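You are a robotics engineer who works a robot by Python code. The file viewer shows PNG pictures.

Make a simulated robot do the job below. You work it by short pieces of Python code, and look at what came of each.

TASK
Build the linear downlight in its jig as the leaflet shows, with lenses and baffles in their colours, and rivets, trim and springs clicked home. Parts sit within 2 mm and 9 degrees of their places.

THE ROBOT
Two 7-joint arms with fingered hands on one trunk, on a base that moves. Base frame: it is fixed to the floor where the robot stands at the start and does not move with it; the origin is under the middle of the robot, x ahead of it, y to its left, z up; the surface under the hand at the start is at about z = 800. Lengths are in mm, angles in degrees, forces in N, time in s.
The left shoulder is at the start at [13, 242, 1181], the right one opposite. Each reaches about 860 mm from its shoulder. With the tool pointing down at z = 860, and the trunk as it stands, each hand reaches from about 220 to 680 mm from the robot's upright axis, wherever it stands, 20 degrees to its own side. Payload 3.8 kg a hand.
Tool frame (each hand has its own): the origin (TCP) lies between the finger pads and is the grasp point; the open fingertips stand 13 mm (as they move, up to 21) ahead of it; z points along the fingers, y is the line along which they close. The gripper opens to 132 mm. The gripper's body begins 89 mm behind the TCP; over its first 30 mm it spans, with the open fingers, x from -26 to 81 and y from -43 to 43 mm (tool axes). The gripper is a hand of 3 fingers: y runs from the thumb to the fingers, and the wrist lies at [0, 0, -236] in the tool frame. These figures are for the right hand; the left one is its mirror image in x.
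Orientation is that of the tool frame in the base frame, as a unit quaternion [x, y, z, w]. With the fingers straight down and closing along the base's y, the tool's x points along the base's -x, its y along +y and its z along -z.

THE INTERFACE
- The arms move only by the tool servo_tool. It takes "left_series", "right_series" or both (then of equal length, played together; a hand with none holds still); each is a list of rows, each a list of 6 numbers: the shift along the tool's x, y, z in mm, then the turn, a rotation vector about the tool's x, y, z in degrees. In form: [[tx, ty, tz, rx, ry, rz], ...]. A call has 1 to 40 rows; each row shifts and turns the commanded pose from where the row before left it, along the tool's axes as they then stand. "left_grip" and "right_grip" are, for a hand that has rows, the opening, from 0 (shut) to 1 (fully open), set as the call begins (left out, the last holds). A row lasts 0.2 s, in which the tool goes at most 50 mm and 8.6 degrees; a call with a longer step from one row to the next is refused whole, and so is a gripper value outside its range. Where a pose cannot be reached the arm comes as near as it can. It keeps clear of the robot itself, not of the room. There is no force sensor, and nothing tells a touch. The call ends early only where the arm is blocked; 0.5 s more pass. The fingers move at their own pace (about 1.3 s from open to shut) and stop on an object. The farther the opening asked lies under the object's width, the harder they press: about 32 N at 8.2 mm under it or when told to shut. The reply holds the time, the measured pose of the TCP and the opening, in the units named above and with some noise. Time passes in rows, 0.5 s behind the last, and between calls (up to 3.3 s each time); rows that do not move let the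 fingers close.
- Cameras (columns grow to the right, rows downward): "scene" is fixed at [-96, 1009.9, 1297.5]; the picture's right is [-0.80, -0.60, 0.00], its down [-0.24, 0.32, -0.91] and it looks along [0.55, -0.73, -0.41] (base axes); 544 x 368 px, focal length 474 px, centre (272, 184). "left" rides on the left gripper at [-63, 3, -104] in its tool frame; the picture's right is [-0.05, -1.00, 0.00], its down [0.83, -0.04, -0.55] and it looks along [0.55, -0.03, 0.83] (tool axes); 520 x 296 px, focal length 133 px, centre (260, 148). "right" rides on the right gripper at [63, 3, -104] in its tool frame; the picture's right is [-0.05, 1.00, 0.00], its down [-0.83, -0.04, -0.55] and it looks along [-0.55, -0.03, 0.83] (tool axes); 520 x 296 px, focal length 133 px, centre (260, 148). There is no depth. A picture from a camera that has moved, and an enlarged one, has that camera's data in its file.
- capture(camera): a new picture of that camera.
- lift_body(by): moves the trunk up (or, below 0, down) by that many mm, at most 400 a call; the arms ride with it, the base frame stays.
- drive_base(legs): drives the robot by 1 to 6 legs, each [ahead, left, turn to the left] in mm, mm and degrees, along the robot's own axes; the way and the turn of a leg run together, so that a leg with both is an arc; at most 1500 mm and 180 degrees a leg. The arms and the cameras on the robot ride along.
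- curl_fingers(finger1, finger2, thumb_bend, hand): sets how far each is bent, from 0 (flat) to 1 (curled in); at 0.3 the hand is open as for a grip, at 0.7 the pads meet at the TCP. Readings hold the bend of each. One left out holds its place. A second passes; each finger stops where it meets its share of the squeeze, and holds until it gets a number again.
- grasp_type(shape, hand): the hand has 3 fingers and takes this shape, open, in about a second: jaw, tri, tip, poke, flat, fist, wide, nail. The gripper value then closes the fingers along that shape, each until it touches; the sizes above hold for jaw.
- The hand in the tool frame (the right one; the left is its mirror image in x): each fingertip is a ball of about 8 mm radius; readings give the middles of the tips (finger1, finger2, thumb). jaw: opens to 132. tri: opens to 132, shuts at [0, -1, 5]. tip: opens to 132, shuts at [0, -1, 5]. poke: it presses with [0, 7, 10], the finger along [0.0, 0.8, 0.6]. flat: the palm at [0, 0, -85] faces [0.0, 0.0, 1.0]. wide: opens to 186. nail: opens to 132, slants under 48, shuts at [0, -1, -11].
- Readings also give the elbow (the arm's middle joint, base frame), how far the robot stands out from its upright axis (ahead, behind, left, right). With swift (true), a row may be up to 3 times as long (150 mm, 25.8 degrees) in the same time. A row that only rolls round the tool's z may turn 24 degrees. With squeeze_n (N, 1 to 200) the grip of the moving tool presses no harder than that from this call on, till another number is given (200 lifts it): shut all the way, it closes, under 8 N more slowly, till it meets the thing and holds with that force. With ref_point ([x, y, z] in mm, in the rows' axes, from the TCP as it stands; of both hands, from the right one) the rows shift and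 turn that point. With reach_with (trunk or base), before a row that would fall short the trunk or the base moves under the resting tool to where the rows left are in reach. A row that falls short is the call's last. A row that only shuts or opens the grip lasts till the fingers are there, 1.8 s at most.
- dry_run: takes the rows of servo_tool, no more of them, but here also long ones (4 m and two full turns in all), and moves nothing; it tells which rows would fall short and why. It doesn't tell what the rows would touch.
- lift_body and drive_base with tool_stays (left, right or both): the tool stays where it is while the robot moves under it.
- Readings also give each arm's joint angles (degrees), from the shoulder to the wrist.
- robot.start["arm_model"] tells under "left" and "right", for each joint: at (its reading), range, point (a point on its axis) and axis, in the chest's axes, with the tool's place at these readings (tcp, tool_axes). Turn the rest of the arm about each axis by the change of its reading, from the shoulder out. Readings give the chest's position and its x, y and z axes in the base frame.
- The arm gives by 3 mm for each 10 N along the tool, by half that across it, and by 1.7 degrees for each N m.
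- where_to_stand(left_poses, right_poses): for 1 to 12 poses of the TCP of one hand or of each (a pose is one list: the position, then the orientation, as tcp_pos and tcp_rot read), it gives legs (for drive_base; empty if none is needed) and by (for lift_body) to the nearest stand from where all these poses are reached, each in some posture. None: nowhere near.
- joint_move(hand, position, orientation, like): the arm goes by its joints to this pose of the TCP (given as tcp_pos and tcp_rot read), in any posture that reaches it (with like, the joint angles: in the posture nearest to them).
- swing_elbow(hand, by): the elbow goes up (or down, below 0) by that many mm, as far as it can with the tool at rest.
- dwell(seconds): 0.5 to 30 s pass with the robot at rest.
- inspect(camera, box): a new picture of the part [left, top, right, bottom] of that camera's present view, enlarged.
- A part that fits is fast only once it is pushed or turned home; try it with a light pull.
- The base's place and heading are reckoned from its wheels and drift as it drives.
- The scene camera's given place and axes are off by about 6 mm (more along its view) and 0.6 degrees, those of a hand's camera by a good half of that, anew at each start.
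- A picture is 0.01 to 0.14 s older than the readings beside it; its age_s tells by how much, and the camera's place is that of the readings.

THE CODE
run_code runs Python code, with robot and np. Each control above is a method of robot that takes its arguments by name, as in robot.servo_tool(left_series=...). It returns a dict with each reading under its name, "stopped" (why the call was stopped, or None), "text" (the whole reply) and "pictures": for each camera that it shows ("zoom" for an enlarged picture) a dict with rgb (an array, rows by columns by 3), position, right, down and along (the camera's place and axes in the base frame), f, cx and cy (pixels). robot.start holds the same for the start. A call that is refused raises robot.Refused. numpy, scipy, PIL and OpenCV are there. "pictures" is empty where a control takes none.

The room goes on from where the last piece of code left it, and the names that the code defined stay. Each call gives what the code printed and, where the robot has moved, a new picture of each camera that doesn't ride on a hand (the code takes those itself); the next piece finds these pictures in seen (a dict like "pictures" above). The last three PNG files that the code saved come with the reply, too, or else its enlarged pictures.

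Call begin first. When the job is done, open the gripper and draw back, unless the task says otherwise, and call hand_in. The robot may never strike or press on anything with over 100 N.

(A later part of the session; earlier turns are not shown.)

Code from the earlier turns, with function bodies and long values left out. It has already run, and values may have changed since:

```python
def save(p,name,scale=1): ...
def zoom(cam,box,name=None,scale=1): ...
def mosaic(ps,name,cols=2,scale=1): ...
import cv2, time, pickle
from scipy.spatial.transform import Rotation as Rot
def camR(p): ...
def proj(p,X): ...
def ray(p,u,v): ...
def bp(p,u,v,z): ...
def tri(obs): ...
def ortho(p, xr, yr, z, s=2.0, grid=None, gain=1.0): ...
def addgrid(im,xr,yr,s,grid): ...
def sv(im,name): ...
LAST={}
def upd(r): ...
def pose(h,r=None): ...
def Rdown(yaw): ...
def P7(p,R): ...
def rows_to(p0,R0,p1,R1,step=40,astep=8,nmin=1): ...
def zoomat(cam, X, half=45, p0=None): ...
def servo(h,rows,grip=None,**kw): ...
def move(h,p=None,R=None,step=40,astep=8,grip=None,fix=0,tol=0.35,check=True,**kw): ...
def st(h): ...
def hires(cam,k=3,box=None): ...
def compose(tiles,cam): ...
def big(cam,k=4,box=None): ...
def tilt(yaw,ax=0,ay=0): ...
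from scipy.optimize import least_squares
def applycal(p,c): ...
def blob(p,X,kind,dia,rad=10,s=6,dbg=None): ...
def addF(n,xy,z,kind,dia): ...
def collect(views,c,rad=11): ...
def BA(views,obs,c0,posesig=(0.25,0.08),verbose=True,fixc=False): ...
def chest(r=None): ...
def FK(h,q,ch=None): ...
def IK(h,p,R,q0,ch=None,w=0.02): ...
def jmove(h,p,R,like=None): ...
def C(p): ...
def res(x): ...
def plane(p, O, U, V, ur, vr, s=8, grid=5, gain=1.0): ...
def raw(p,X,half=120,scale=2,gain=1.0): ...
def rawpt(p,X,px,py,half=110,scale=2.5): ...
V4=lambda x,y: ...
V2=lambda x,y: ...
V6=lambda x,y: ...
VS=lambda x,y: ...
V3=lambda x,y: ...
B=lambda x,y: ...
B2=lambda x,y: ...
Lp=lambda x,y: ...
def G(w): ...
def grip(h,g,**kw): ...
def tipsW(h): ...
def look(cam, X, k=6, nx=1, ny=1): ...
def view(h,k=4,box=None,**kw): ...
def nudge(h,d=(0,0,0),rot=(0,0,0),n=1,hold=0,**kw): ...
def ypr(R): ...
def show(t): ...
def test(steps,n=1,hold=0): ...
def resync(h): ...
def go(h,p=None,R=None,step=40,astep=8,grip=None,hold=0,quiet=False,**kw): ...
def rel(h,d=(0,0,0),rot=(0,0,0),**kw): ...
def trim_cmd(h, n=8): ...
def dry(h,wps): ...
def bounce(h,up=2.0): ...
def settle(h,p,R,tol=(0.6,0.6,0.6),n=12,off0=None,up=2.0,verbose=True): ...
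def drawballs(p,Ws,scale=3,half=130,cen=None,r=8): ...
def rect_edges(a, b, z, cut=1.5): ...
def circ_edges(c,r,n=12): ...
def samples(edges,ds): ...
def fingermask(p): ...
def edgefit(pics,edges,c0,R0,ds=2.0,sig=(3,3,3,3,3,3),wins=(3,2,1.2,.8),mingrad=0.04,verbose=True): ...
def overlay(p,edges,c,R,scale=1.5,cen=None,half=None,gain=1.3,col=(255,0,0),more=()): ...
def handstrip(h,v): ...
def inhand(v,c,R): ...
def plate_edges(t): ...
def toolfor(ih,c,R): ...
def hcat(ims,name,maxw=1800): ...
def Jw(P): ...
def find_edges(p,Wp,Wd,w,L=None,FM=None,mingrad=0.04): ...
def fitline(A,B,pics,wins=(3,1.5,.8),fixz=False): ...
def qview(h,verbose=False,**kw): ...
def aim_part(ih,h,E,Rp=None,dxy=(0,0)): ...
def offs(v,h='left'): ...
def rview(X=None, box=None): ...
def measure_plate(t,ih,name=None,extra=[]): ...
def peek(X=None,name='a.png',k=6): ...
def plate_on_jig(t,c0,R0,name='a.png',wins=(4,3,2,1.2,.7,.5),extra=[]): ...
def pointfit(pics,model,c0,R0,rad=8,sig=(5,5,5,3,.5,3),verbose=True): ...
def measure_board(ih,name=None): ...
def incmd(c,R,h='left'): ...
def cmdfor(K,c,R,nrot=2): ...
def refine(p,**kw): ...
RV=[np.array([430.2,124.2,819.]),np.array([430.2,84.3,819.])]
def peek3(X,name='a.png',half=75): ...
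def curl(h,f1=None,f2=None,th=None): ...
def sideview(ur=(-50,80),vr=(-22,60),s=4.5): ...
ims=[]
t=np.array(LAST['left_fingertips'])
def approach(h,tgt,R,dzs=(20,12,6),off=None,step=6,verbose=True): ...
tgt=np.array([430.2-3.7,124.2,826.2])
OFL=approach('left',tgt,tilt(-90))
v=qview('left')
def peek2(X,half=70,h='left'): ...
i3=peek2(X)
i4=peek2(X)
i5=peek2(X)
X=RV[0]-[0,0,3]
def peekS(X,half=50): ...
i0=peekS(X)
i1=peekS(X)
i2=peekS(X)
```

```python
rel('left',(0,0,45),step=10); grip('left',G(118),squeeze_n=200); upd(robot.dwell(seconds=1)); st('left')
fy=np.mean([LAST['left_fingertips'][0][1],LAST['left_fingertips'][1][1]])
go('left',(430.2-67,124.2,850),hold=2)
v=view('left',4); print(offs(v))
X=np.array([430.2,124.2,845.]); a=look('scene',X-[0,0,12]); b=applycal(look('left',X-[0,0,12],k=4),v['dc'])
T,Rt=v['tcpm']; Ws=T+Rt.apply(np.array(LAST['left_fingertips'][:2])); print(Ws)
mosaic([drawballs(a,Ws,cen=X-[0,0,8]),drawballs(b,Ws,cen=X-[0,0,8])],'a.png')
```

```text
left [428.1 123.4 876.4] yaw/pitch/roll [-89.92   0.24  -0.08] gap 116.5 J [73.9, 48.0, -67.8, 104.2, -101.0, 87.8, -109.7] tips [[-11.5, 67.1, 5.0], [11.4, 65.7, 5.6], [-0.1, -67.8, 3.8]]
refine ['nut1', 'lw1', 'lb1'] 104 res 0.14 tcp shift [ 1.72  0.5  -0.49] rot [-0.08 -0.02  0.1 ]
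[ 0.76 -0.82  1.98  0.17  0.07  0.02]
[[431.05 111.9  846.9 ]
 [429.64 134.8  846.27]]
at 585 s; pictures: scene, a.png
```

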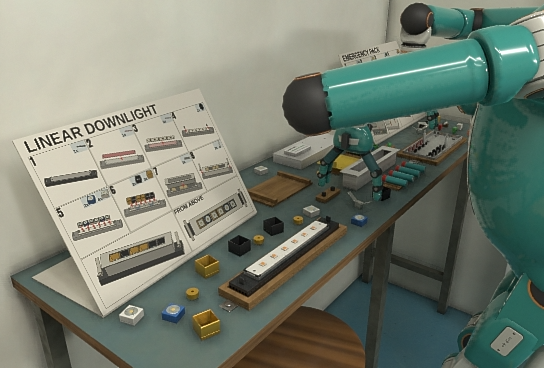

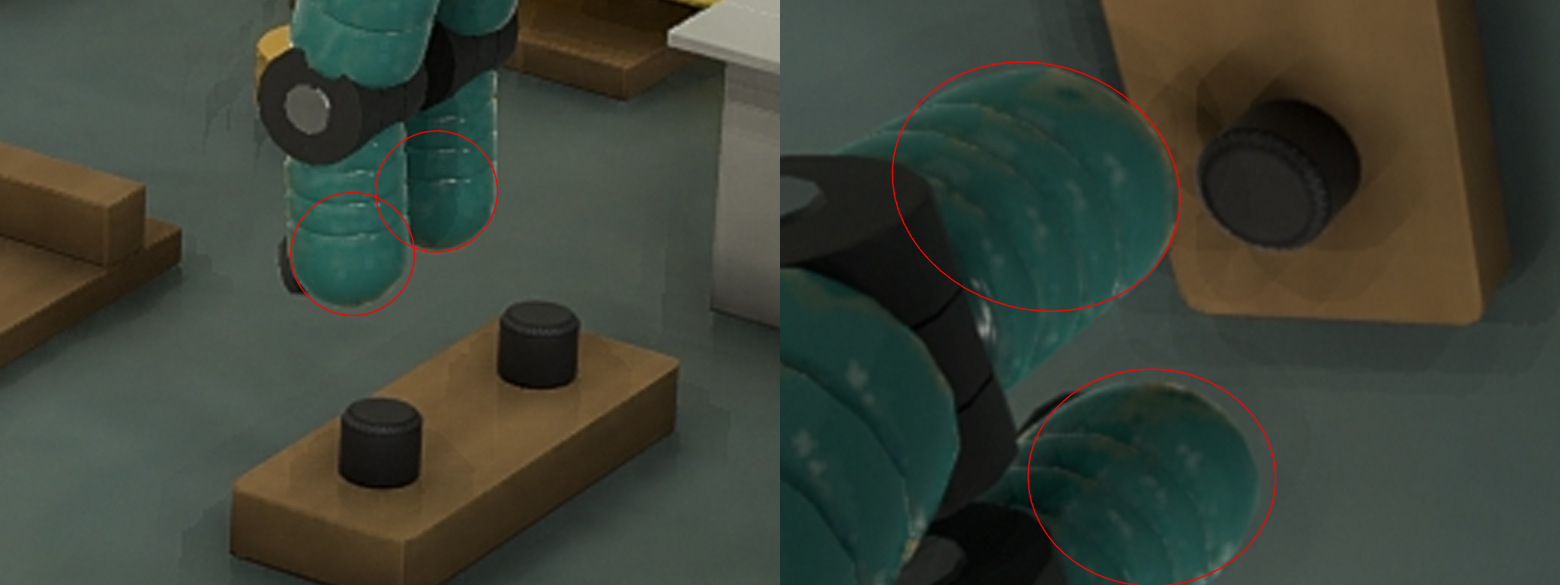

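```python
def ballfit(pics,W0,axis,r=7.9,cosmin=0.15,verbose=False,sig=1.0):
    # axis: unit vector along the phalanx towards the tip (world)
    W0=np.array(W0,float); W=W0.copy(); Ls=[]
    for p in pics:
        im=cv2.GaussianBlur(np.asarray(p['rgb']).astype(np.float32),(0,0),0.6)+6; Ls.append(np.log(im[...,1])-np.log(im[...,0]))
    for w in (2.0,1.0,.6):
        rays=[]
        for p,L in zip(pics,Ls):
            o=np.array(p['position']); d=W-o; d/=np.linalg.norm(d); e1=np.cross(d,[0.01,0,1]); e1/=np.linalg.norm(e1); e2=np.cross(d,e1)
            th=np.linspace(0,2*np.pi,72,endpoint=False); N=np.cos(th)[:,None]*e1+np.sin(th)[:,None]*e2; N=N[N@axis>cosmin]
            s=np.arange(-w-.8,w+.8,.05); P=W+N[:,None,:]*(r+s)[None,:,None]; uv,_=proj(p,P)
            prof=cv2.remap(L,(uv[...,0]-.5).astype(np.float32),(uv[...,1]-.5).astype(np.float32),cv2.INTER_LINEAR,borderMode=cv2.BORDER_REPLICATE)
            g=prof[:,:-8]-prof[:,8:]; k=np.argmax(g,1)
            for i in range(len(N)):
                if g[i,k[i]]>0.12 and prof[i,:6].mean()>0.45 and prof[i,-4:].mean()<0.45:
                    q=P[i,k[i]+4]-o; rays.append((o,q/np.linalg.norm(q)))
        if not rays: return W0,0
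        O=np.array([a for a,b in rays]);D=np.array([b for a,b in rays])
        def res(x):
            e=(np.linalg.norm(np.cross(x-O,D),axis=1)-r)/(.2*max(w,1)); return np.r_[np.sign(e)*np.sqrt(np.log1p(e*e)),(x-W0)/sig]
        W=least_squares(res,W).x
    return W,len(rays)
def two_balls(h='left',v=None,show=None,extra=()):
    v=v or view(h,4,verbose=False); T,Rt=v['tcpm']; Ws=T+Rt.apply(np.array(LAST[h+'_fingertips'][:2])); m=Ws.mean(0)
    a=look('scene',m); out=[]
    b=applycal(look(h,m,k=4),v['dc'])
    for W in Ws: out.append(ballfit([a,b]+list(extra),W,Rt.apply([0,0,1]))[0])
    if show: mosaic([drawballs(a,out,cen=m-[0,0,5],r=7.9),drawballs(b,out,cen=m,r=7.9)],show)
    return np.array(out),v
Wb,v=two_balls(v=v); print(Wb,Wb.mean(0))
d=np.array([430.2,124.2,832])-Wb.mean(0); rel('left',d,step=6,hold=2)
Wb,v=two_balls(show='b.png'); print(Wb,Wb.mean(0),offs(v))
```

```text
[[431.02 112.39 847.78]
 [430.36 135.46 847.9 ]] [430.69 123.93 847.84]
[[430.96 113.56 830.76]
 [430.53 136.15 830.71]] [430.75 124.85 830.74] [ 1.24 -0.09  0.66  0.19  0.08 -0.  ]
at 587 s; pictures: scene, b.png
```

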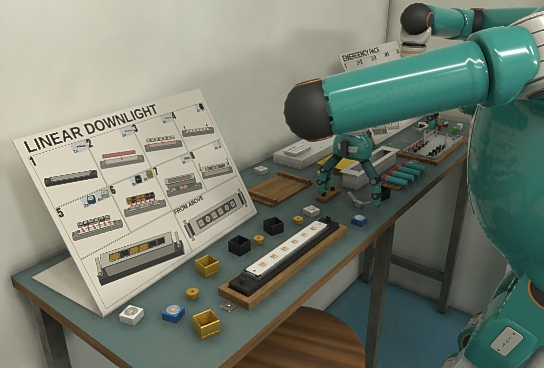

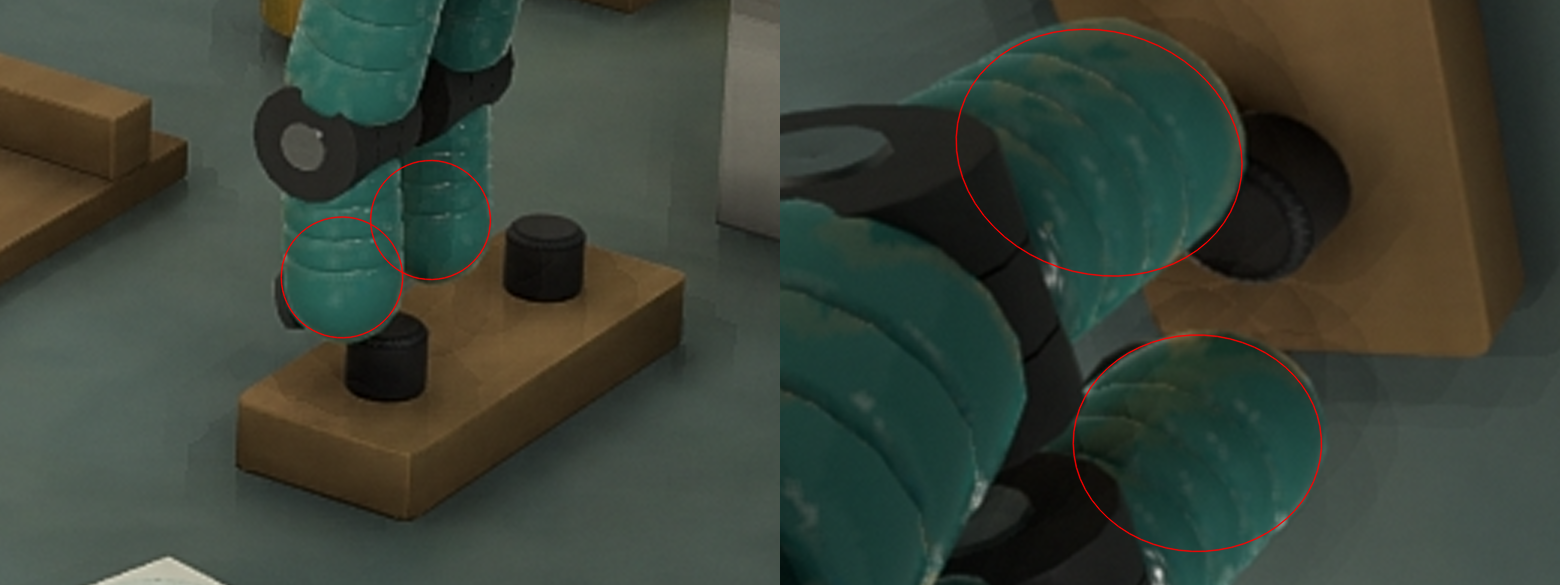

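```python
X=RV[0]-[0,0,3]
rel('left',(-.5,0,-6),step=3,hold=1); rel('left',(0,0,-8),step=1.5,hold=3); st('left'); i0=peekS(X); j0=peek2(X)[1]
v=qview('left'); print(offs(v))
rel('left',(0,0,4.5),step=1.5,hold=2); st('left'); i1=peekS(X); j1=peek2(X)[1]
upd(robot.dwell(seconds=3)); i2=peekS(X); j2=peek2(X)[1]
mosaic([i0,i1,i2,j0,j1,j2],'a.png',cols=3)
```

```text
go: off by [ 1.29 -1.07  3.44] [ 0.08 -0.5  -0.01]
left [363.5 123.4 823.6] yaw/pitch/roll [-90.    -0.49  -0.16] gap 118.5 J [66.8, 49.3, -72.2, 116.0, -110.2, 84.2, -100.0] tips [[-11.5, 67.1, 5.0], [11.2, 66.9, 6.1], [-0.1, -67.8, 3.8]]
[ 0.75 -0.05  3.52  0.16 -0.58 -0.09]
left [362.6 123.9 825.9] yaw/pitch/roll [-90.     0.    -0.16] gap 119.0 J [67.1, 49.4, -71.9, 116.0, -109.3, 84.6, -100.2] tips [[-12.5, 66.4, 6.2], [12.4, 66.8, 6.6], [-0.1, -67.8, 3.8]]
at 594 s; pictures: scene, a.png
```

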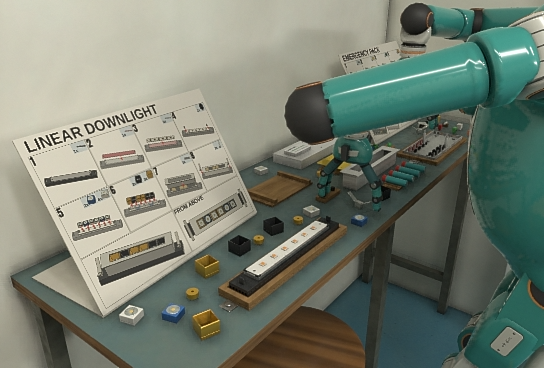

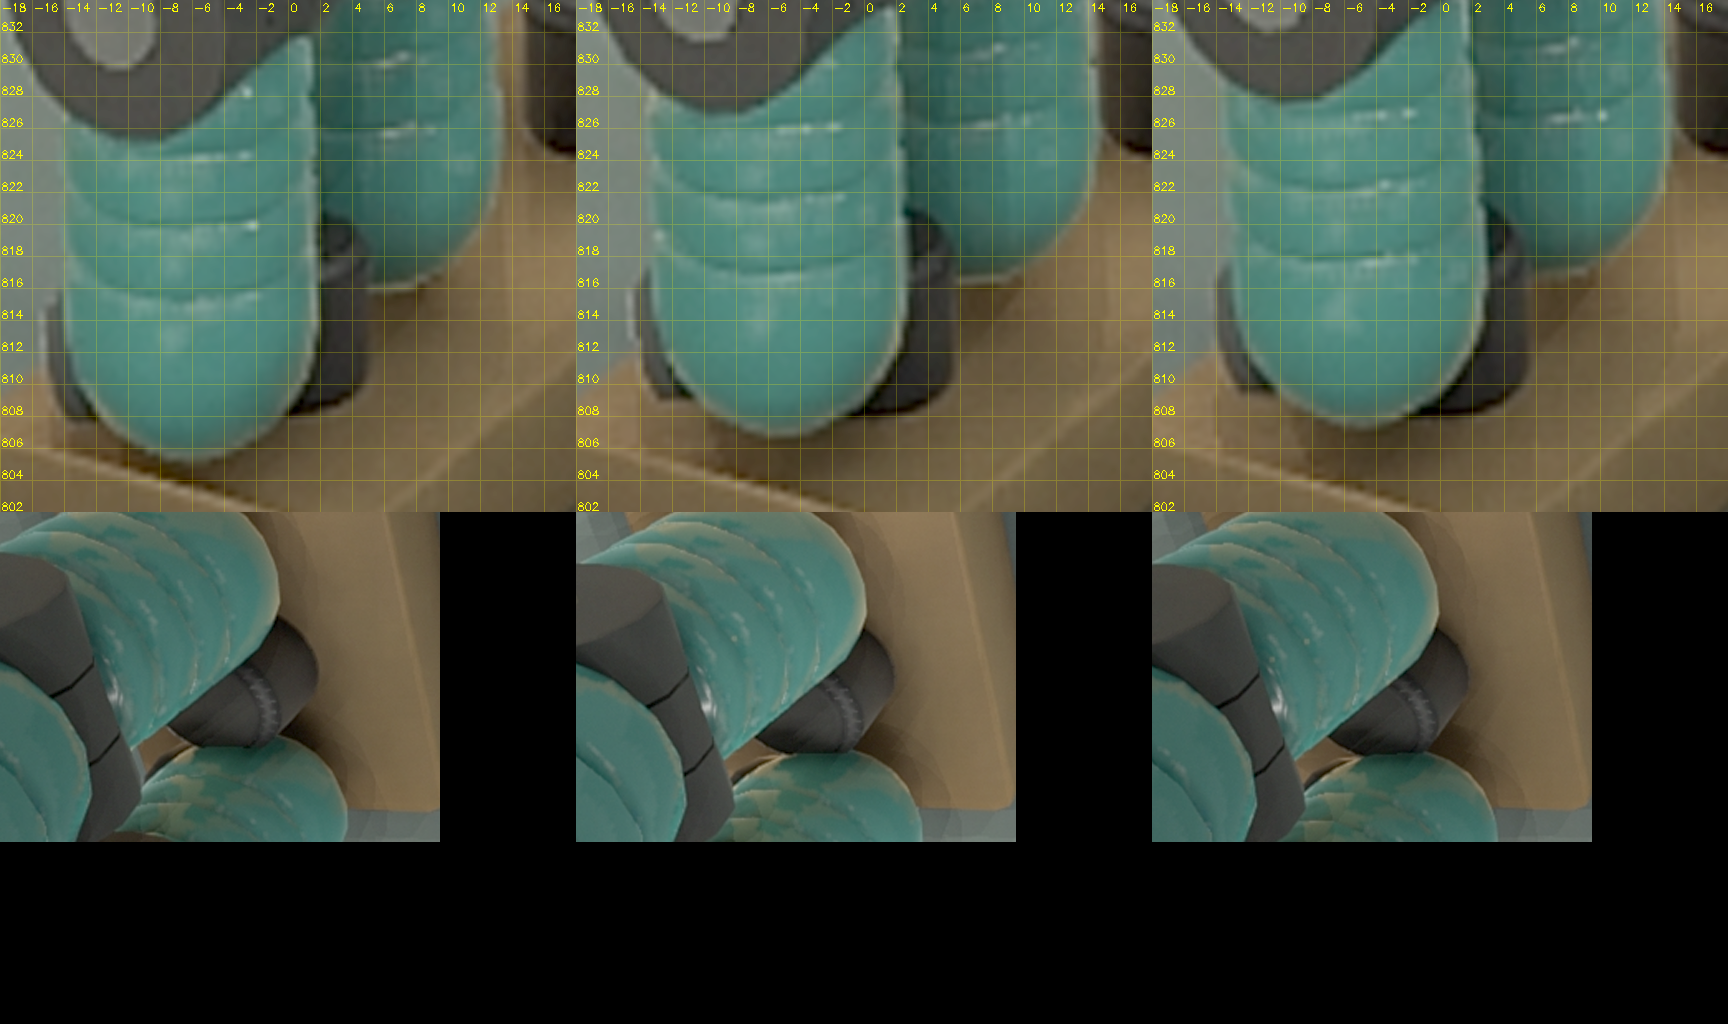

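```python
ims=[];jms=[]
for k in range(3):
    rel('left',(0,0,1.5),step=1.5,hold=3,quiet=True); v=qview('left'); print(v['tcpm'][0],offs(v),LAST['left_fingertips']); ims.append(peekS(X)); jms.append(peek2(X)[1])
mosaic(ims+jms,'a.png',cols=3)
```

```text
[362.07 124.81 827.46] [-0.14  0.34  1.3   0.22  0.06  0.04] [[-12.1, 66.6, 5.4], [12.5, 66.5, 5.2], [-0.1, -67.8, 3.8]]
[362.1  124.78 828.63] [-0.11  0.31  0.97  0.16  0.04  0.03] [[-12.7, 67.7, 6.0], [12.5, 66.5, 5.2], [-0.1, -67.8, 3.8]]
[362.01 124.83 830.09] [-0.2   0.36  0.93  0.17  0.1   0.07] [[-11.7, 66.6, 5.2], [12.5, 66.5, 5.2], [-0.1, -67.8, 3.8]]
at 599 s; pictures: scene, a.png
```

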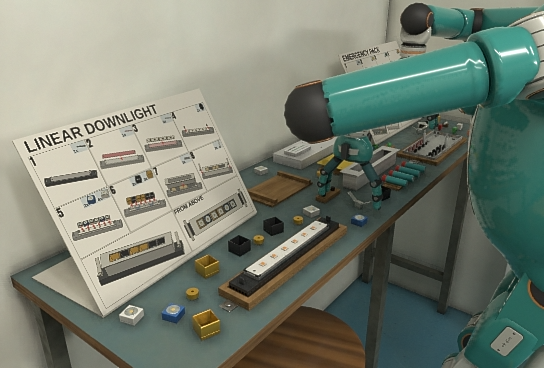

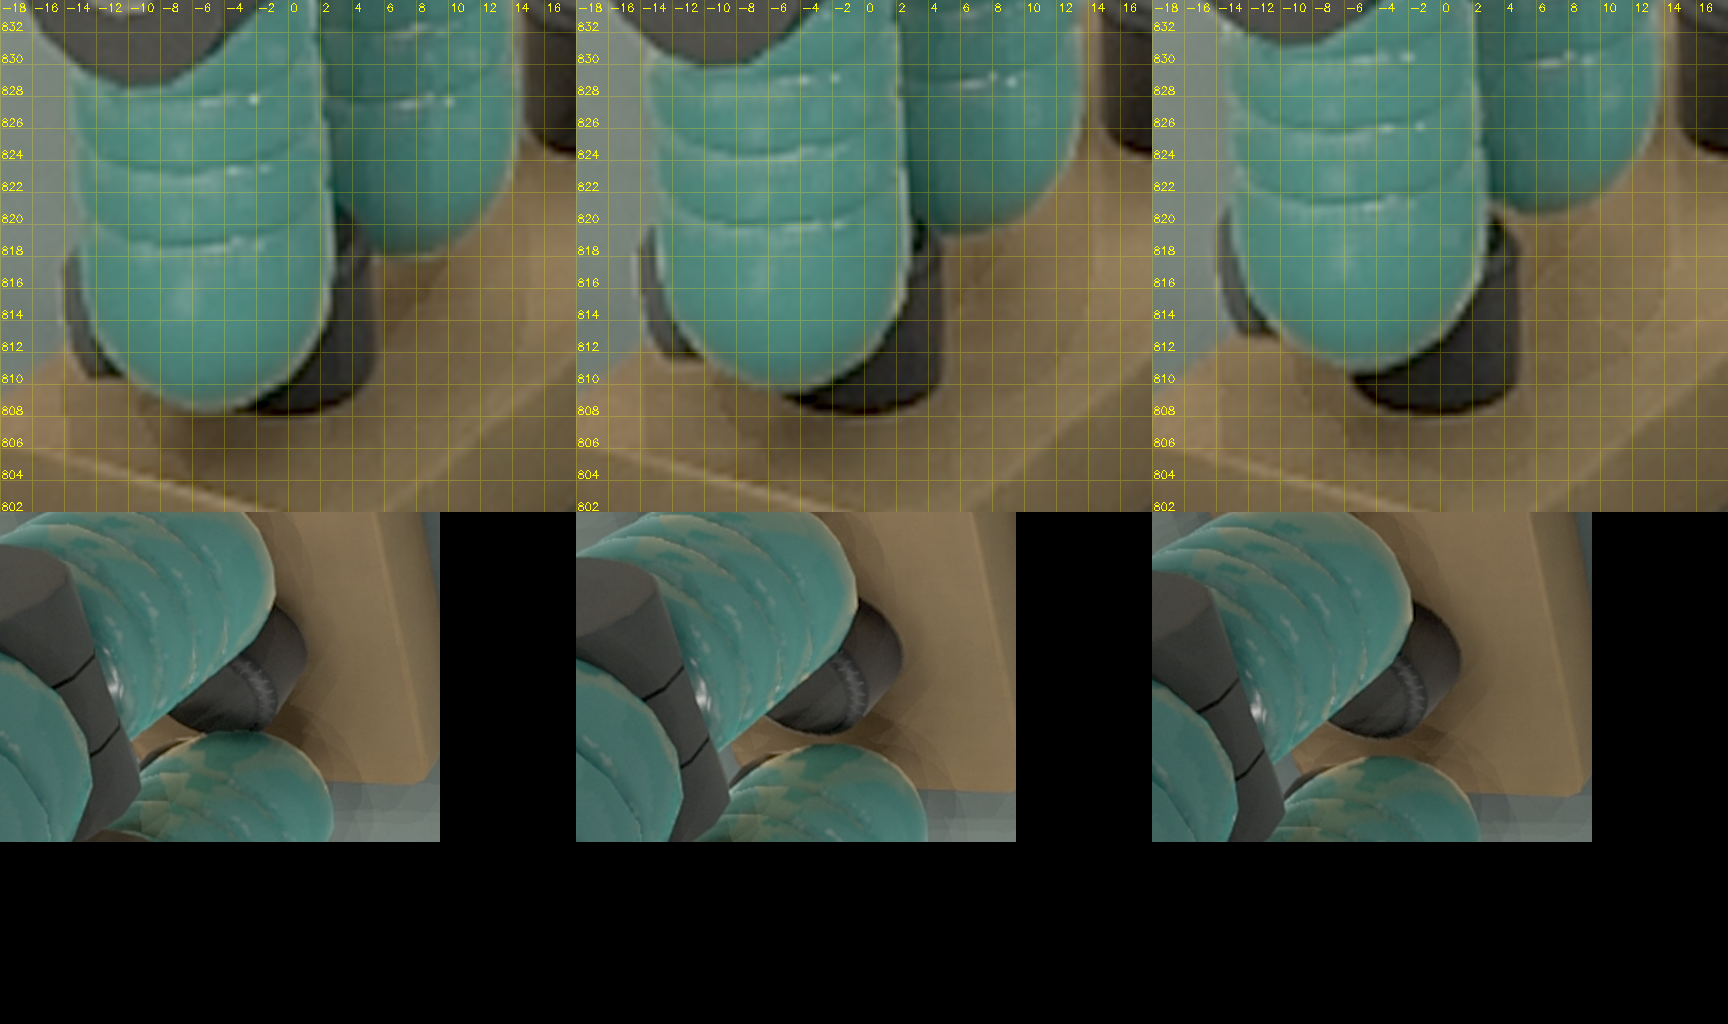

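```python
rel('left',(0,0,60),step=15); grip('left',1.0,squeeze_n=200)
Rw=tilt(30.7,17,0); print(Rw.apply([0,74,241]))
FP=np.array([0,74.3,5.0])
def tcp_for(W,R,fp): return np.array(W,float)-R.apply(fp)
print(dry('left',[(tcp_for((430.2,124.2,900),Rw,FP),Rw),(tcp_for((430.2,124.2,812),Rw,FP),Rw)]))
go('left',(400,140,930),tilt(-30)); go('left',tcp_for((430.2,124.2,890),Rw,FP),Rw); go('left',tcp_for((430.2,124.2,836),Rw,FP),Rw,step=15,hold=3); st('left')
Wb,v=two_balls(show='b.png'); print(Wb,Wb.mean(0),np.linalg.norm(Wb[0]-Wb[1]),offs(v),v['nlm'])
```

```text
[  -0.16    0.26 -252.1 ]
every row is in reach
left [467.3  64.5 862.8] yaw/pitch/roll [ 29.66  -8.28 -14.5 ] gap 131.5 J [65.6, 43.6, -59.7, 102.2, -111.2, 76.5, 8.3] tips [[-12.2, 75.2, 5.3], [12.5, 73.8, 5.4], [0.1, -75.1, 4.2]]
[[441.46 130.93 838.3 ]
 [421.63 118.44 839.05]] [431.54 124.68 838.68] 23.451285736088785 [ 1.37  0.1   0.99  0.15  0.07 -0.  ] 4
at 607 s; pictures: scene, b.png
```

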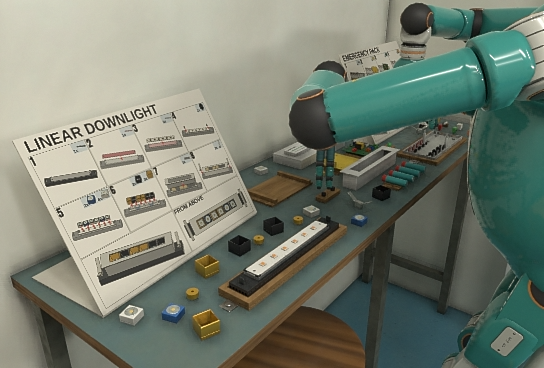

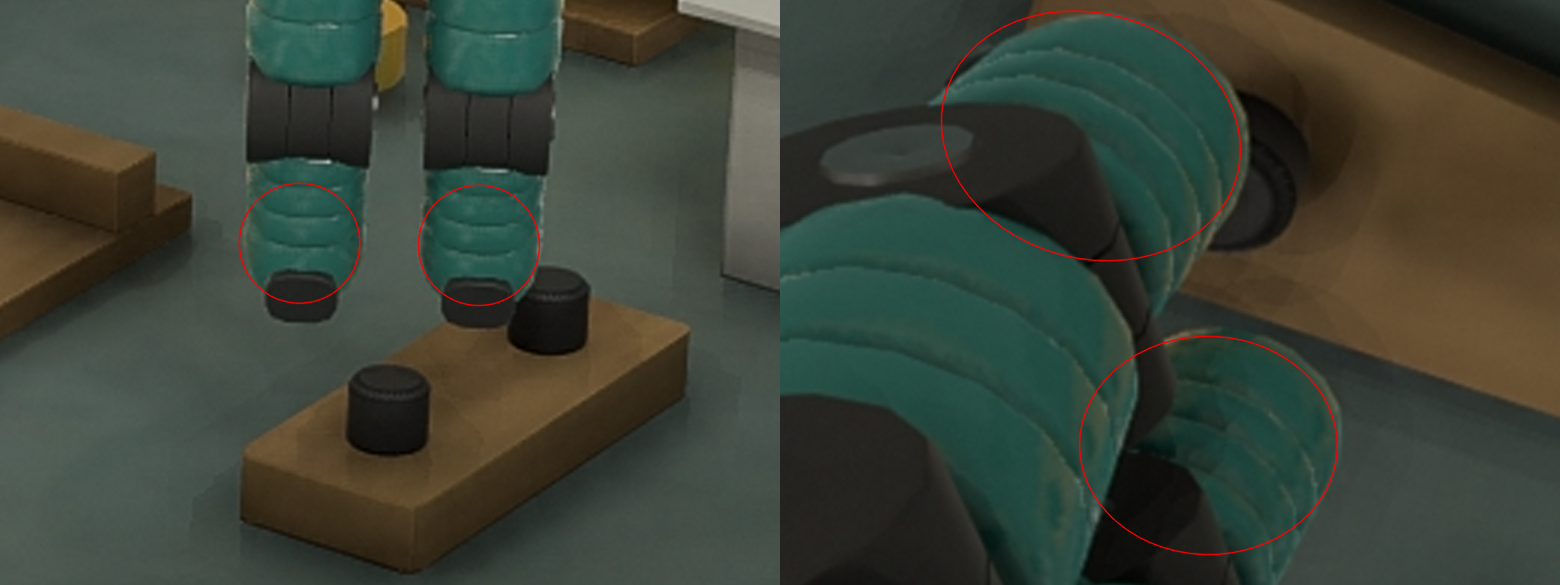

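```python
o=np.array([1.1,0.1,0.9]); X=RV[0]-[0,0,3]
def peekS(X,half=22,s=12):
    a=look('scene',X); o=np.array(a['position']); d=np.array(X)-o; d[2]=0; d/=np.linalg.norm(d); U=np.cross(d,[0,0,1])
    return plane(a,[X[0],X[1],0],U,(0,0,1),(-half,half),(X[2]-13,X[2]+17),s,2,1.6)
ims=[]
for z in (826,823,821,819.5,818,816):
    go('left',tcp_for((430.2,124.2,z),Rw,FP)-o,Rw,step=3,hold=4,quiet=True); v=qview('left'); print(z,offs(v),v['nlm'],LAST['left_fingertips'][:2]); ims.append(peekS(X))
mosaic(ims,'a.png',cols=3)
```

```text
826 [0.98 0.25 0.37 0.19 0.12 0.01] 3 [[-12.2, 75.2, 5.3], [12.5, 73.8, 5.4]]
823 [0.38 1.06 0.53 0.23 0.12 0.01] 3 [[-11.5, 73.5, 4.3], [12.5, 73.8, 5.4]]
821 [0.75 0.55 1.18 0.36 0.26 0.01] 3 [[-11.5, 73.5, 4.3], [12.5, 73.8, 5.4]]
819.5 [0.45 0.94 0.99 0.46 0.17 0.04] 3 [[-11.5, 73.5, 4.3], [12.5, 73.8, 5.4]]
818 [0.85 0.27 1.84 0.54 0.32 0.03] 3 [[-11.5, 73.5, 4.3], [12.5, 73.8, 5.4]]
816 [0.68 0.57 2.52 0.65 0.38 0.  ] 3 [[-11.5, 73.5, 4.3], [12.5, 73.8, 5.4]]
at 618 s; pictures: scene, a.png
```

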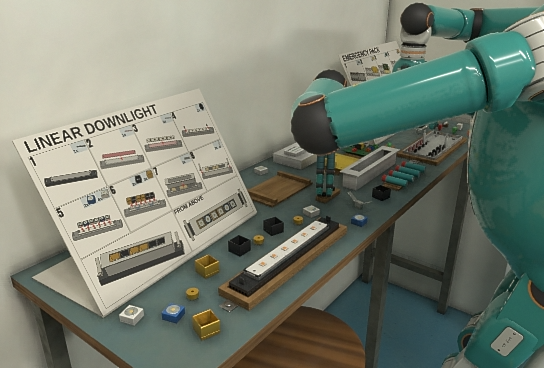

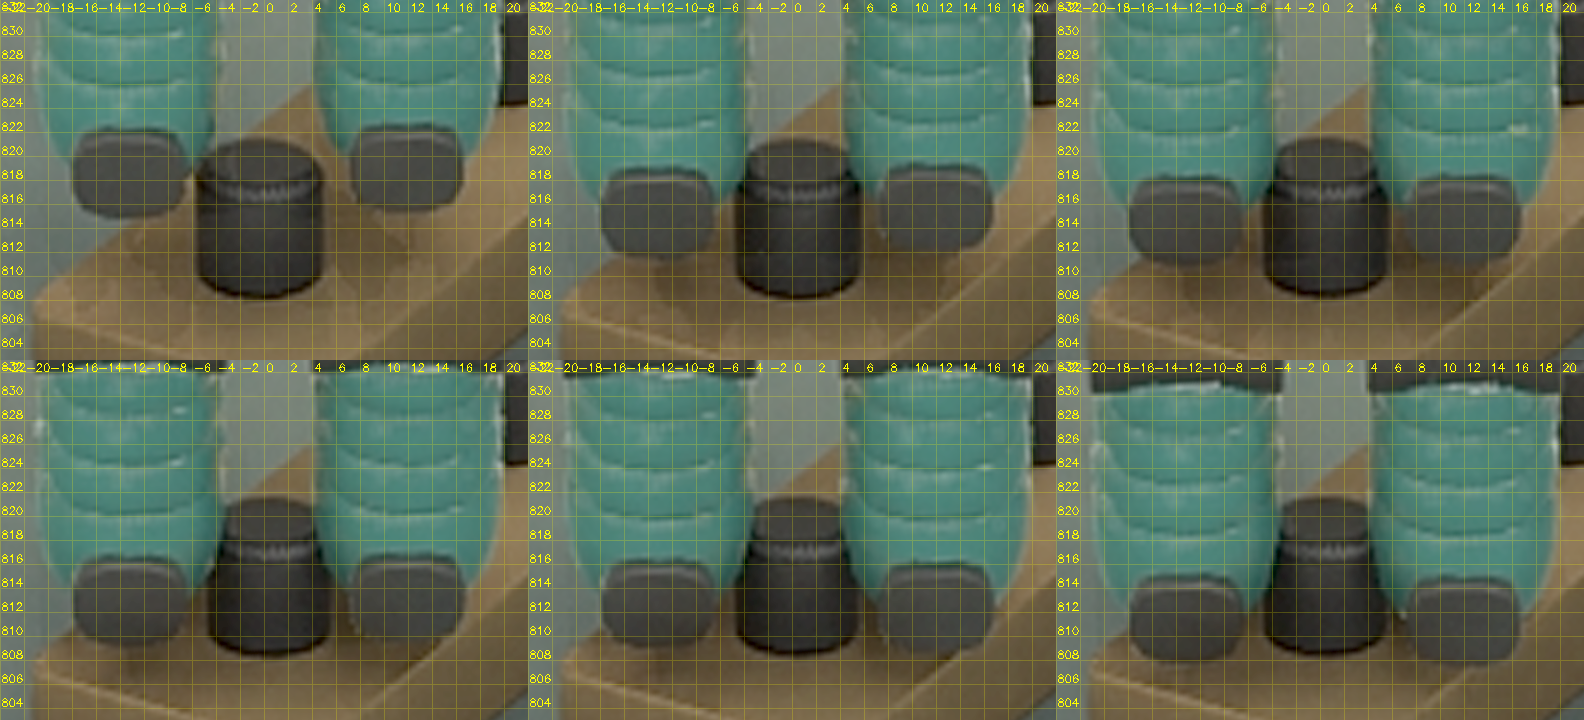

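```python
ims=[]
for z,stp in ((813.5,1.5),(811.5,1.5),(816,3),(819,3),(822,3)):
    go('left',tcp_for((430.2,124.2,z),Rw,FP)-o,Rw,step=stp,hold=2,quiet=True); ims.append(peekS(X)); v=qview('left'); print(z,offs(v),v['nlm'],LAST['left_fingertips'][:2])
upd(robot.dwell(seconds=3)); ims.append(peekS(X))
mosaic(ims,'a.png',cols=3)
```

```text
813.5 [ 0.86  0.12  4.33  0.98  0.42 -0.03] 3 [[-11.5, 73.5, 4.3], [12.5, 73.8, 5.4]]
811.5 [ 0.54  0.47  5.76  1.29  0.54 -0.08] 3 [[-11.5, 73.5, 4.3], [12.5, 73.8, 5.4]]
816 [ 0.67  0.51  2.46  0.58  0.22 -0.02] 3 [[-12.0, 73.8, 4.7], [12.5, 73.8, 5.4]]
819 [1.29 0.2  1.32 0.2  0.12 0.02] 3 [[-12.3, 73.9, 4.6], [12.1, 73.7, 5.4]]
822 [1.23 0.15 1.38 0.18 0.1  0.01] 3 [[-11.5, 74.2, 5.1], [11.6, 74.9, 5.1]]
at 629 s; pictures: scene, a.png
```

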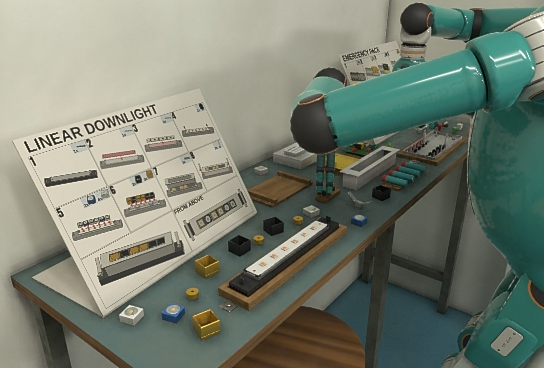

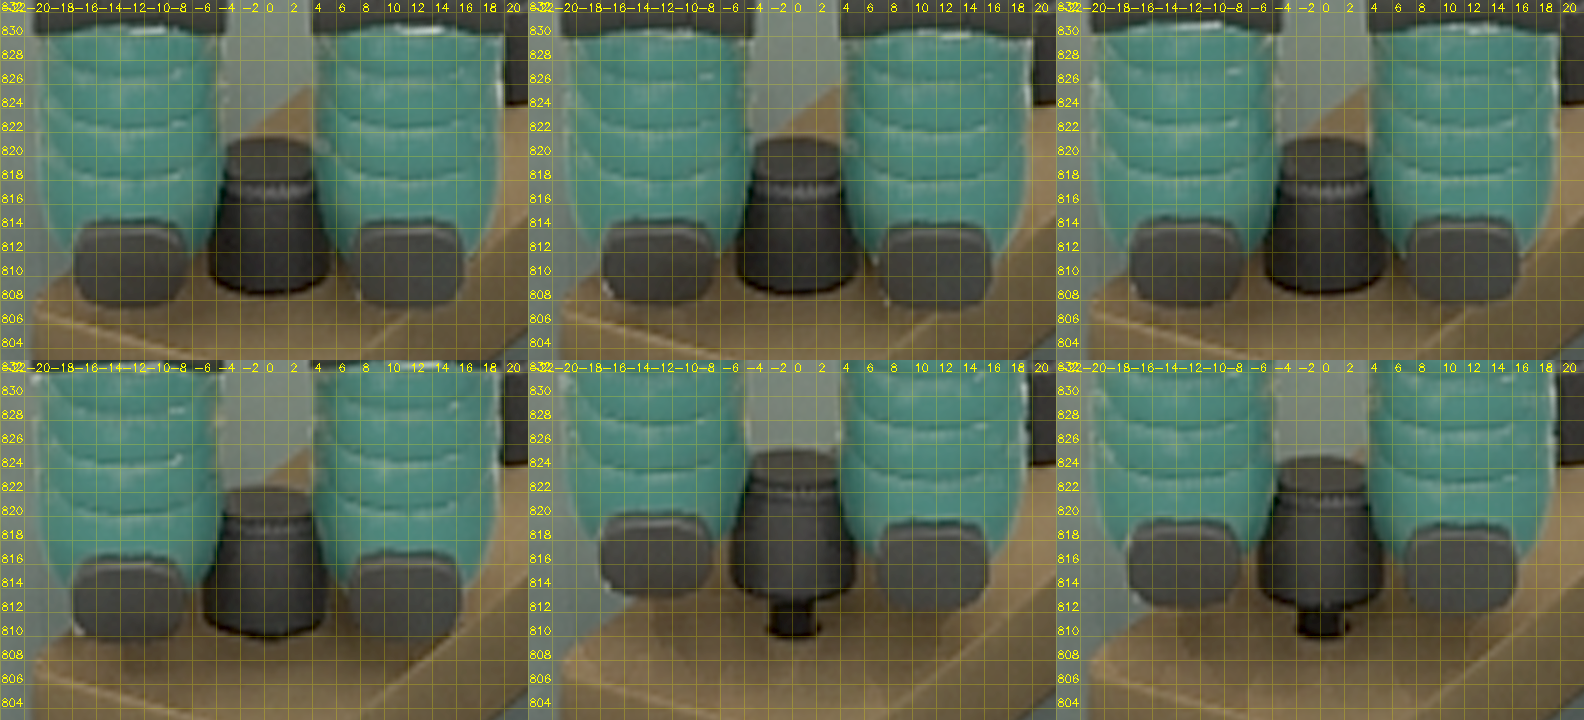

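```python
resync('right'); Rr=tilt(0,0,-20)
print(Rr.apply([63,3,-104]),Rr.apply([-.55,0,.83]))
print(dry('right',[((320,-60,950),tilt(45)),((310,20,900),tilt(30))]))
print(FK('left',LAST['left_joint angles'])[2])
ims=peek3(X+[0,0,2],None,half=45); hcat(ims,'a.png')
```

```text
[-94.77   3.    76.18] [ 0.8   0.   -0.59]
every row is in reach
[[   4.93  174.2  1180.07]
 [  24.6   239.77 1188.68]
 [  99.4   291.18 1155.3 ]
 [ 290.3   386.67 1076.22]
 [ 352.99  309.42 1069.21]
 [ 431.52  123.09 1076.05]
 [ 439.72  109.28 1023.49]]
at 629 s; pictures: scene, a.png
```

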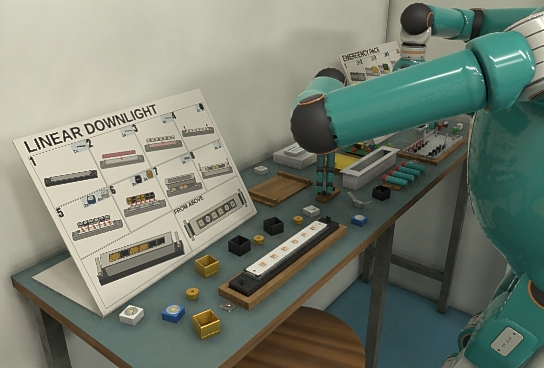

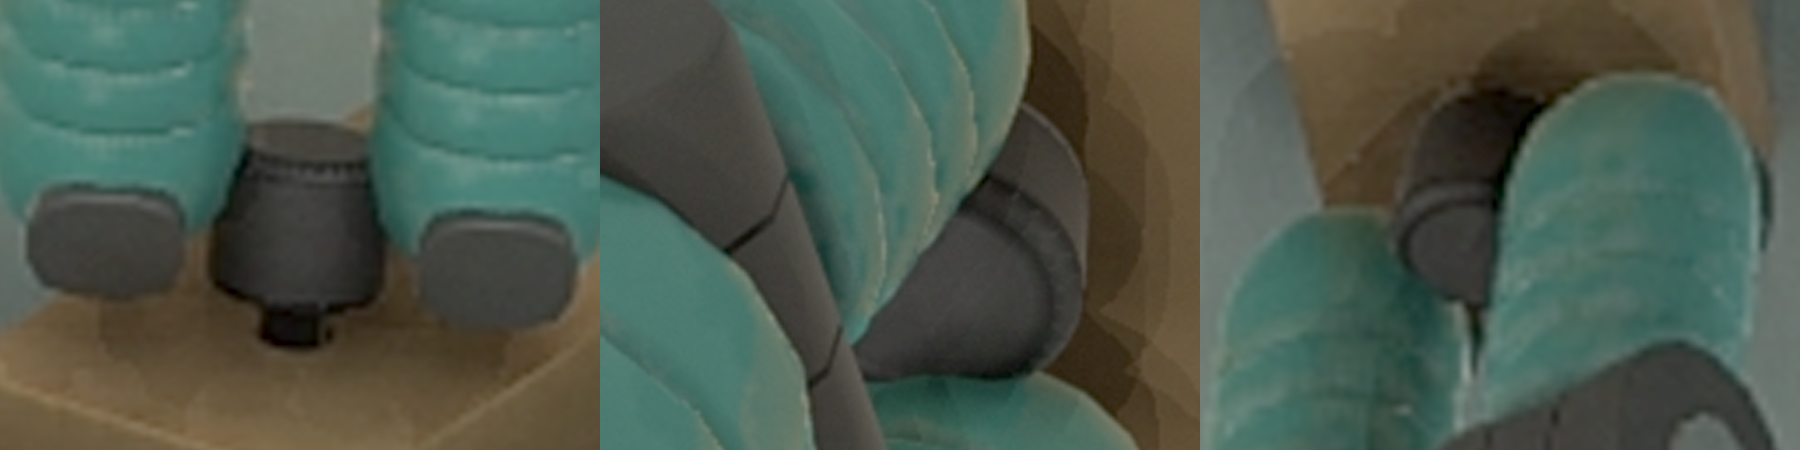

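```python
def arc(r,z,a0,a1,n=10):
    th=np.radians(np.linspace(a0,a1,n+1)); P=[(r*np.cos(t),r*np.sin(t),z) for t in th]; return list(zip(P[:-1],P[1:]))
def rivet_edges(p,c,R,pin=0):
    d=R.inv().apply(np.array(p['position'])-c); a=np.degrees(np.arctan2(d[1],d[0])); el=np.arctan2(d[2],np.hypot(d[0],d[1]))
    E=arc(5.4,0,a-85,a+85,14)+arc(4.2,9,a-180,a+180,24)
    if el>np.radians(40): E+=arc(5.4,7.8,a-180,a+180,28)
    for s in(90,-90):
        x,y=np.cos(np.radians(a+s)),np.sin(np.radians(a+s)); E.append(((5.4*x,5.4*y,.3),(5.4*x,5.4*y,7.5)))
        z0=-5.1*np.tan(el)-.5
        if pin and z0>-pin+1: E.append(((2*x,2*y,z0),(2*x,2*y,-pin)))
    return E
def fit_rivet(pics,c,R,pin=0,name=None,wins=((1.5,1),(.8,.5),(.5,.4))):
    for w in wins:
        ed={i:rivet_edges(p,c,R,pin) for i,p in enumerate(pics)}
        c,R=edgefit(pics,ed,c,R,ds=.5,sig=(2,2,2,10,10,.1),wins=w,verbose=False,mingrad=.03)
    ax=R.apply([0,0,1]); print('rivet base',c,'axis',ax,'tilt',np.degrees(np.arccos(ax[2])).round(1))
    if name:
        ims=[]
        for i,p in enumerate(pics):
            half=18*p['f']/proj(p,c)[1]; ims.append(overlay(p,ed[i],c,R,280/half,cen=c+ax*2,half=half,gain=1.7))
        hcat(ims,name)
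    return c,R
def pics3(X,right=True):
    v=view('left',4,verbose=False); P=[look('scene',X),applycal(look('left',X),v['dc'])]
    if right: vr=view('right',3,[0,0,520,296],verbose=False); P.append(applycal(look('right',X),vr['dc']))
    return P,v
P,v=pics3(X+[0,0,2])
u_th=Rw.apply([0,-1,0]); u_th[2]=0; u_th/=np.linalg.norm(u_th)
rc,rR=fit_rivet(P,np.array([430.2,124.2,814.3])+u_th*1,Rot.from_rotvec(np.cross([0,0,1],u_th)*8,degrees=True),name='a.png')
T,Rt=v['tcpm']; Ws=T+Rt.apply(np.array([[-12,74.3,5],[12,74.3,5]])); Wb=np.array([ballfit(P[1:],W,Rt.apply([0,0,1]))[0] for W in Ws]); print(Ws,Wb)
print('pinch mid in rivet frame',rR.inv().apply(Ws.mean(0)-rc),rR.inv().apply(Wb.mean(0)-rc),'thumb dir',u_th)
```

```text
rivet base [430.86 123.4  814.33] axis [ 0.02 -0.14  0.99] tilt 8.0
[[440.39 130.52 822.58]
 [419.76 118.25 822.6 ]] [[439.27 130.25 823.45]
 [420.41 117.06 824.4 ]]
pinch mid in rivet frame [-0.96  2.12  8.03] [-1.22  1.57  9.45] thumb dir [ 0.51 -0.86  0.  ]
at 631 s; pictures: scene, a.png
```

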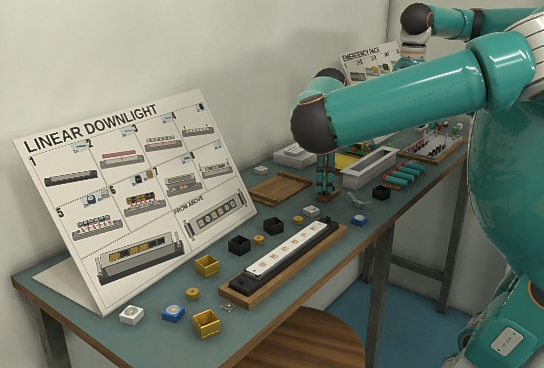

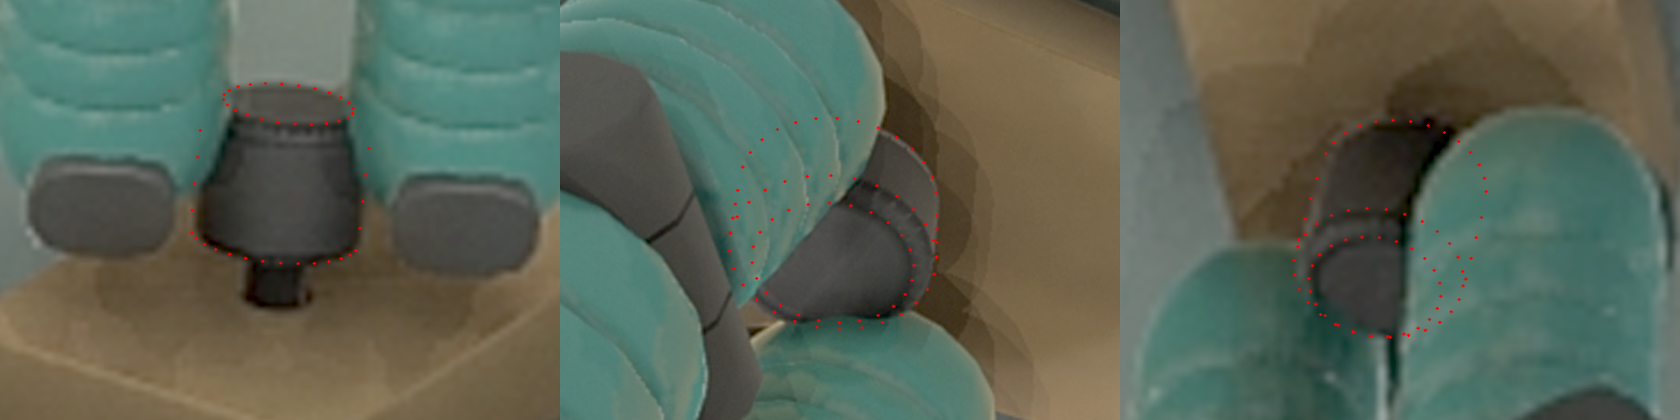

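```python
def rivet_state(rc,rR,name='a.png',pin=0,right=True,wins=((2,1.5,1),(.8,.5),(.5,.4))):
    P,v=pics3(rc+[0,0,2],right)
    rc,rR=fit_rivet(P,rc,rR,pin,name,wins)
    T,Rt=v['tcpm']; m=T+Rt.apply(FP); e=rR.inv().apply(m-rc); ut=Rt.apply([0,-1,0]); ut[2]=0; ut/=np.linalg.norm(ut)
    print('pinch mid',m,'height on head',e[2].round(2),'rivet towards thumb by',(-np.dot(rR.apply([e[0],e[1],0]),ut)).round(2),'off',offs(v))
    return rc,rR,v
rel('left',u_th*2.2+[0,0,-3.0],step=.8,hold=3,quiet=True)
rc,rR,v=rivet_state(rc,rR)
```

```text
rivet base [430.93 123.63 811.56] axis [ 0.05 -0.24  0.97] tilt 14.2
pinch mid [430.68 123.27 819.91] height on head 8.16 rivet towards thumb by 1.73 off [ 0.52  0.9   1.34  0.33  0.21 -0.03]
at 634 s; pictures: scene, a.png
```

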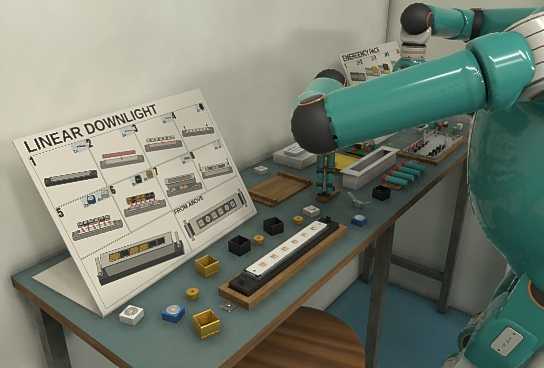

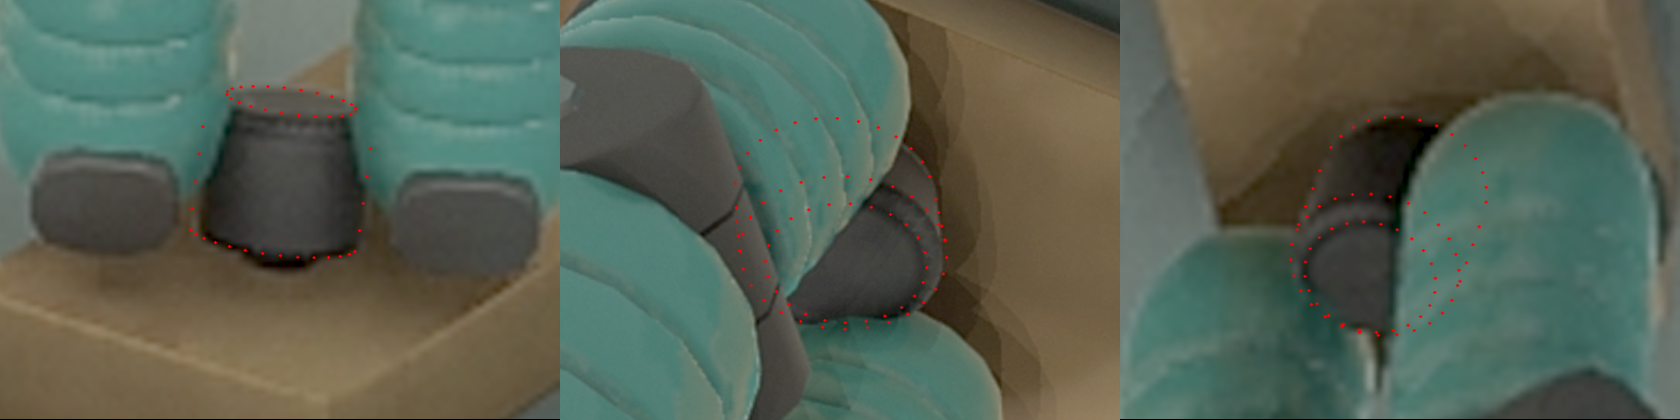

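```python
rel('left',[0,0,-3.0],step=1,hold=3,quiet=True)
rc,rR,v=rivet_state(rc,rR,None)
rel('left',[0,0,-3.0],step=1,hold=3,quiet=True)
rc,rR,v=rivet_state(rc,rR,'a.png')
```

```text
rivet base [431.   123.67 811.11] axis [ 0.03 -0.16  0.99] tilt 9.2
pinch mid [430.58 123.76 818.68] height on head 7.44 rivet towards thumb by 1.41 off [ 0.44  1.24  2.75  0.61  0.32 -0.06]
rivet base [431.02 123.53 811.51] axis [ 0.05 -0.2   0.98] tilt 11.8
pinch mid [430.93 123.24 818.05] height on head 6.46 rivet towards thumb by 1.07 off [ 0.84  0.56  4.67  0.99  0.4  -0.04]
at 638 s; pictures: scene, a.png
```

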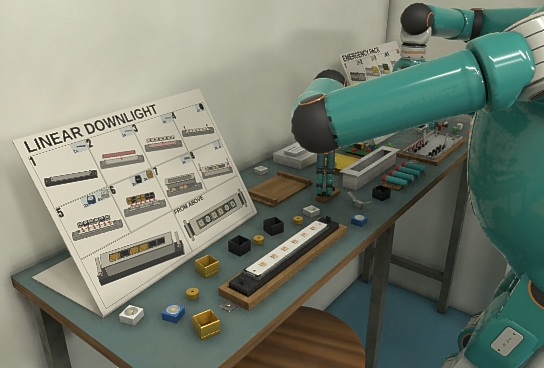

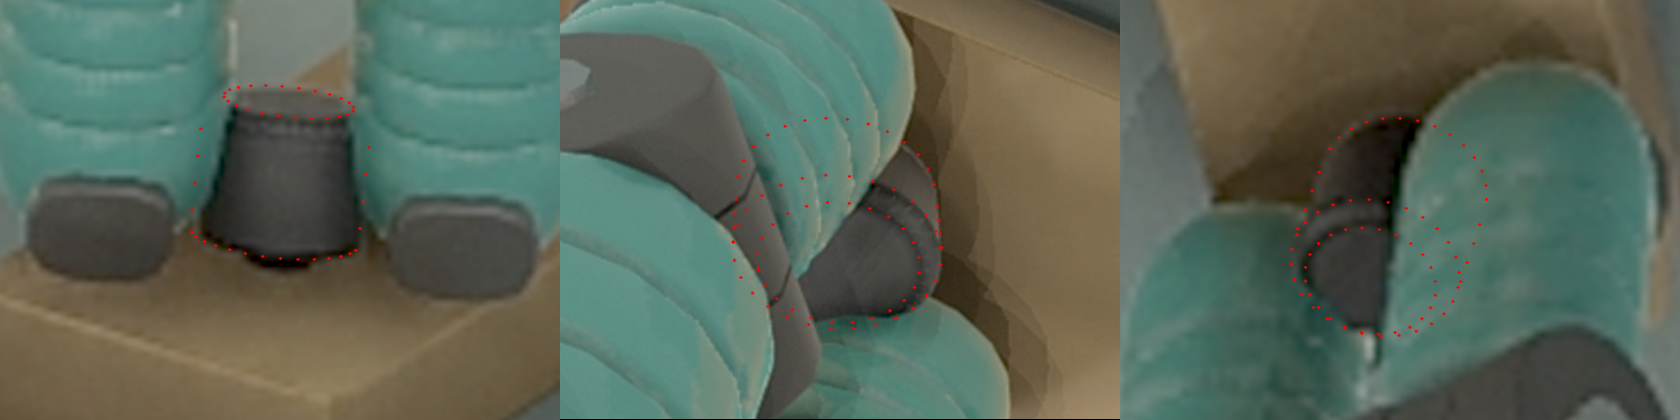

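```python
rel('left',[0,0,8.0],step=2,hold=3,quiet=True)
rc,rR,v=rivet_state(rc+[0,0,4.2],rR,None)
rel('left',[0,0,3.0],step=2,hold=3,quiet=True)
rc,rR,v=rivet_state(rc+[0,0,3],rR,'a.png')
```

```text
rivet base [430.05 122.9  814.25] axis [ 0.12 -0.25  0.96] tilt 16.2
pinch mid [431.59 122.31 821.37] height on head 7.17 rivet towards thumb by 0.69 off [ 1.41  0.03  1.05  0.15  0.11 -0.  ]
rivet base [429.82 122.13 815.94] axis [ 0.07 -0.29  0.95] tilt 17.4
pinch mid [430.85 121.68 823.42] height on head 7.34 rivet towards thumb by 1.2 off [ 0.67 -0.6   0.09  0.16  0.11 -0.  ]
at 643 s; pictures: scene, a.png
```

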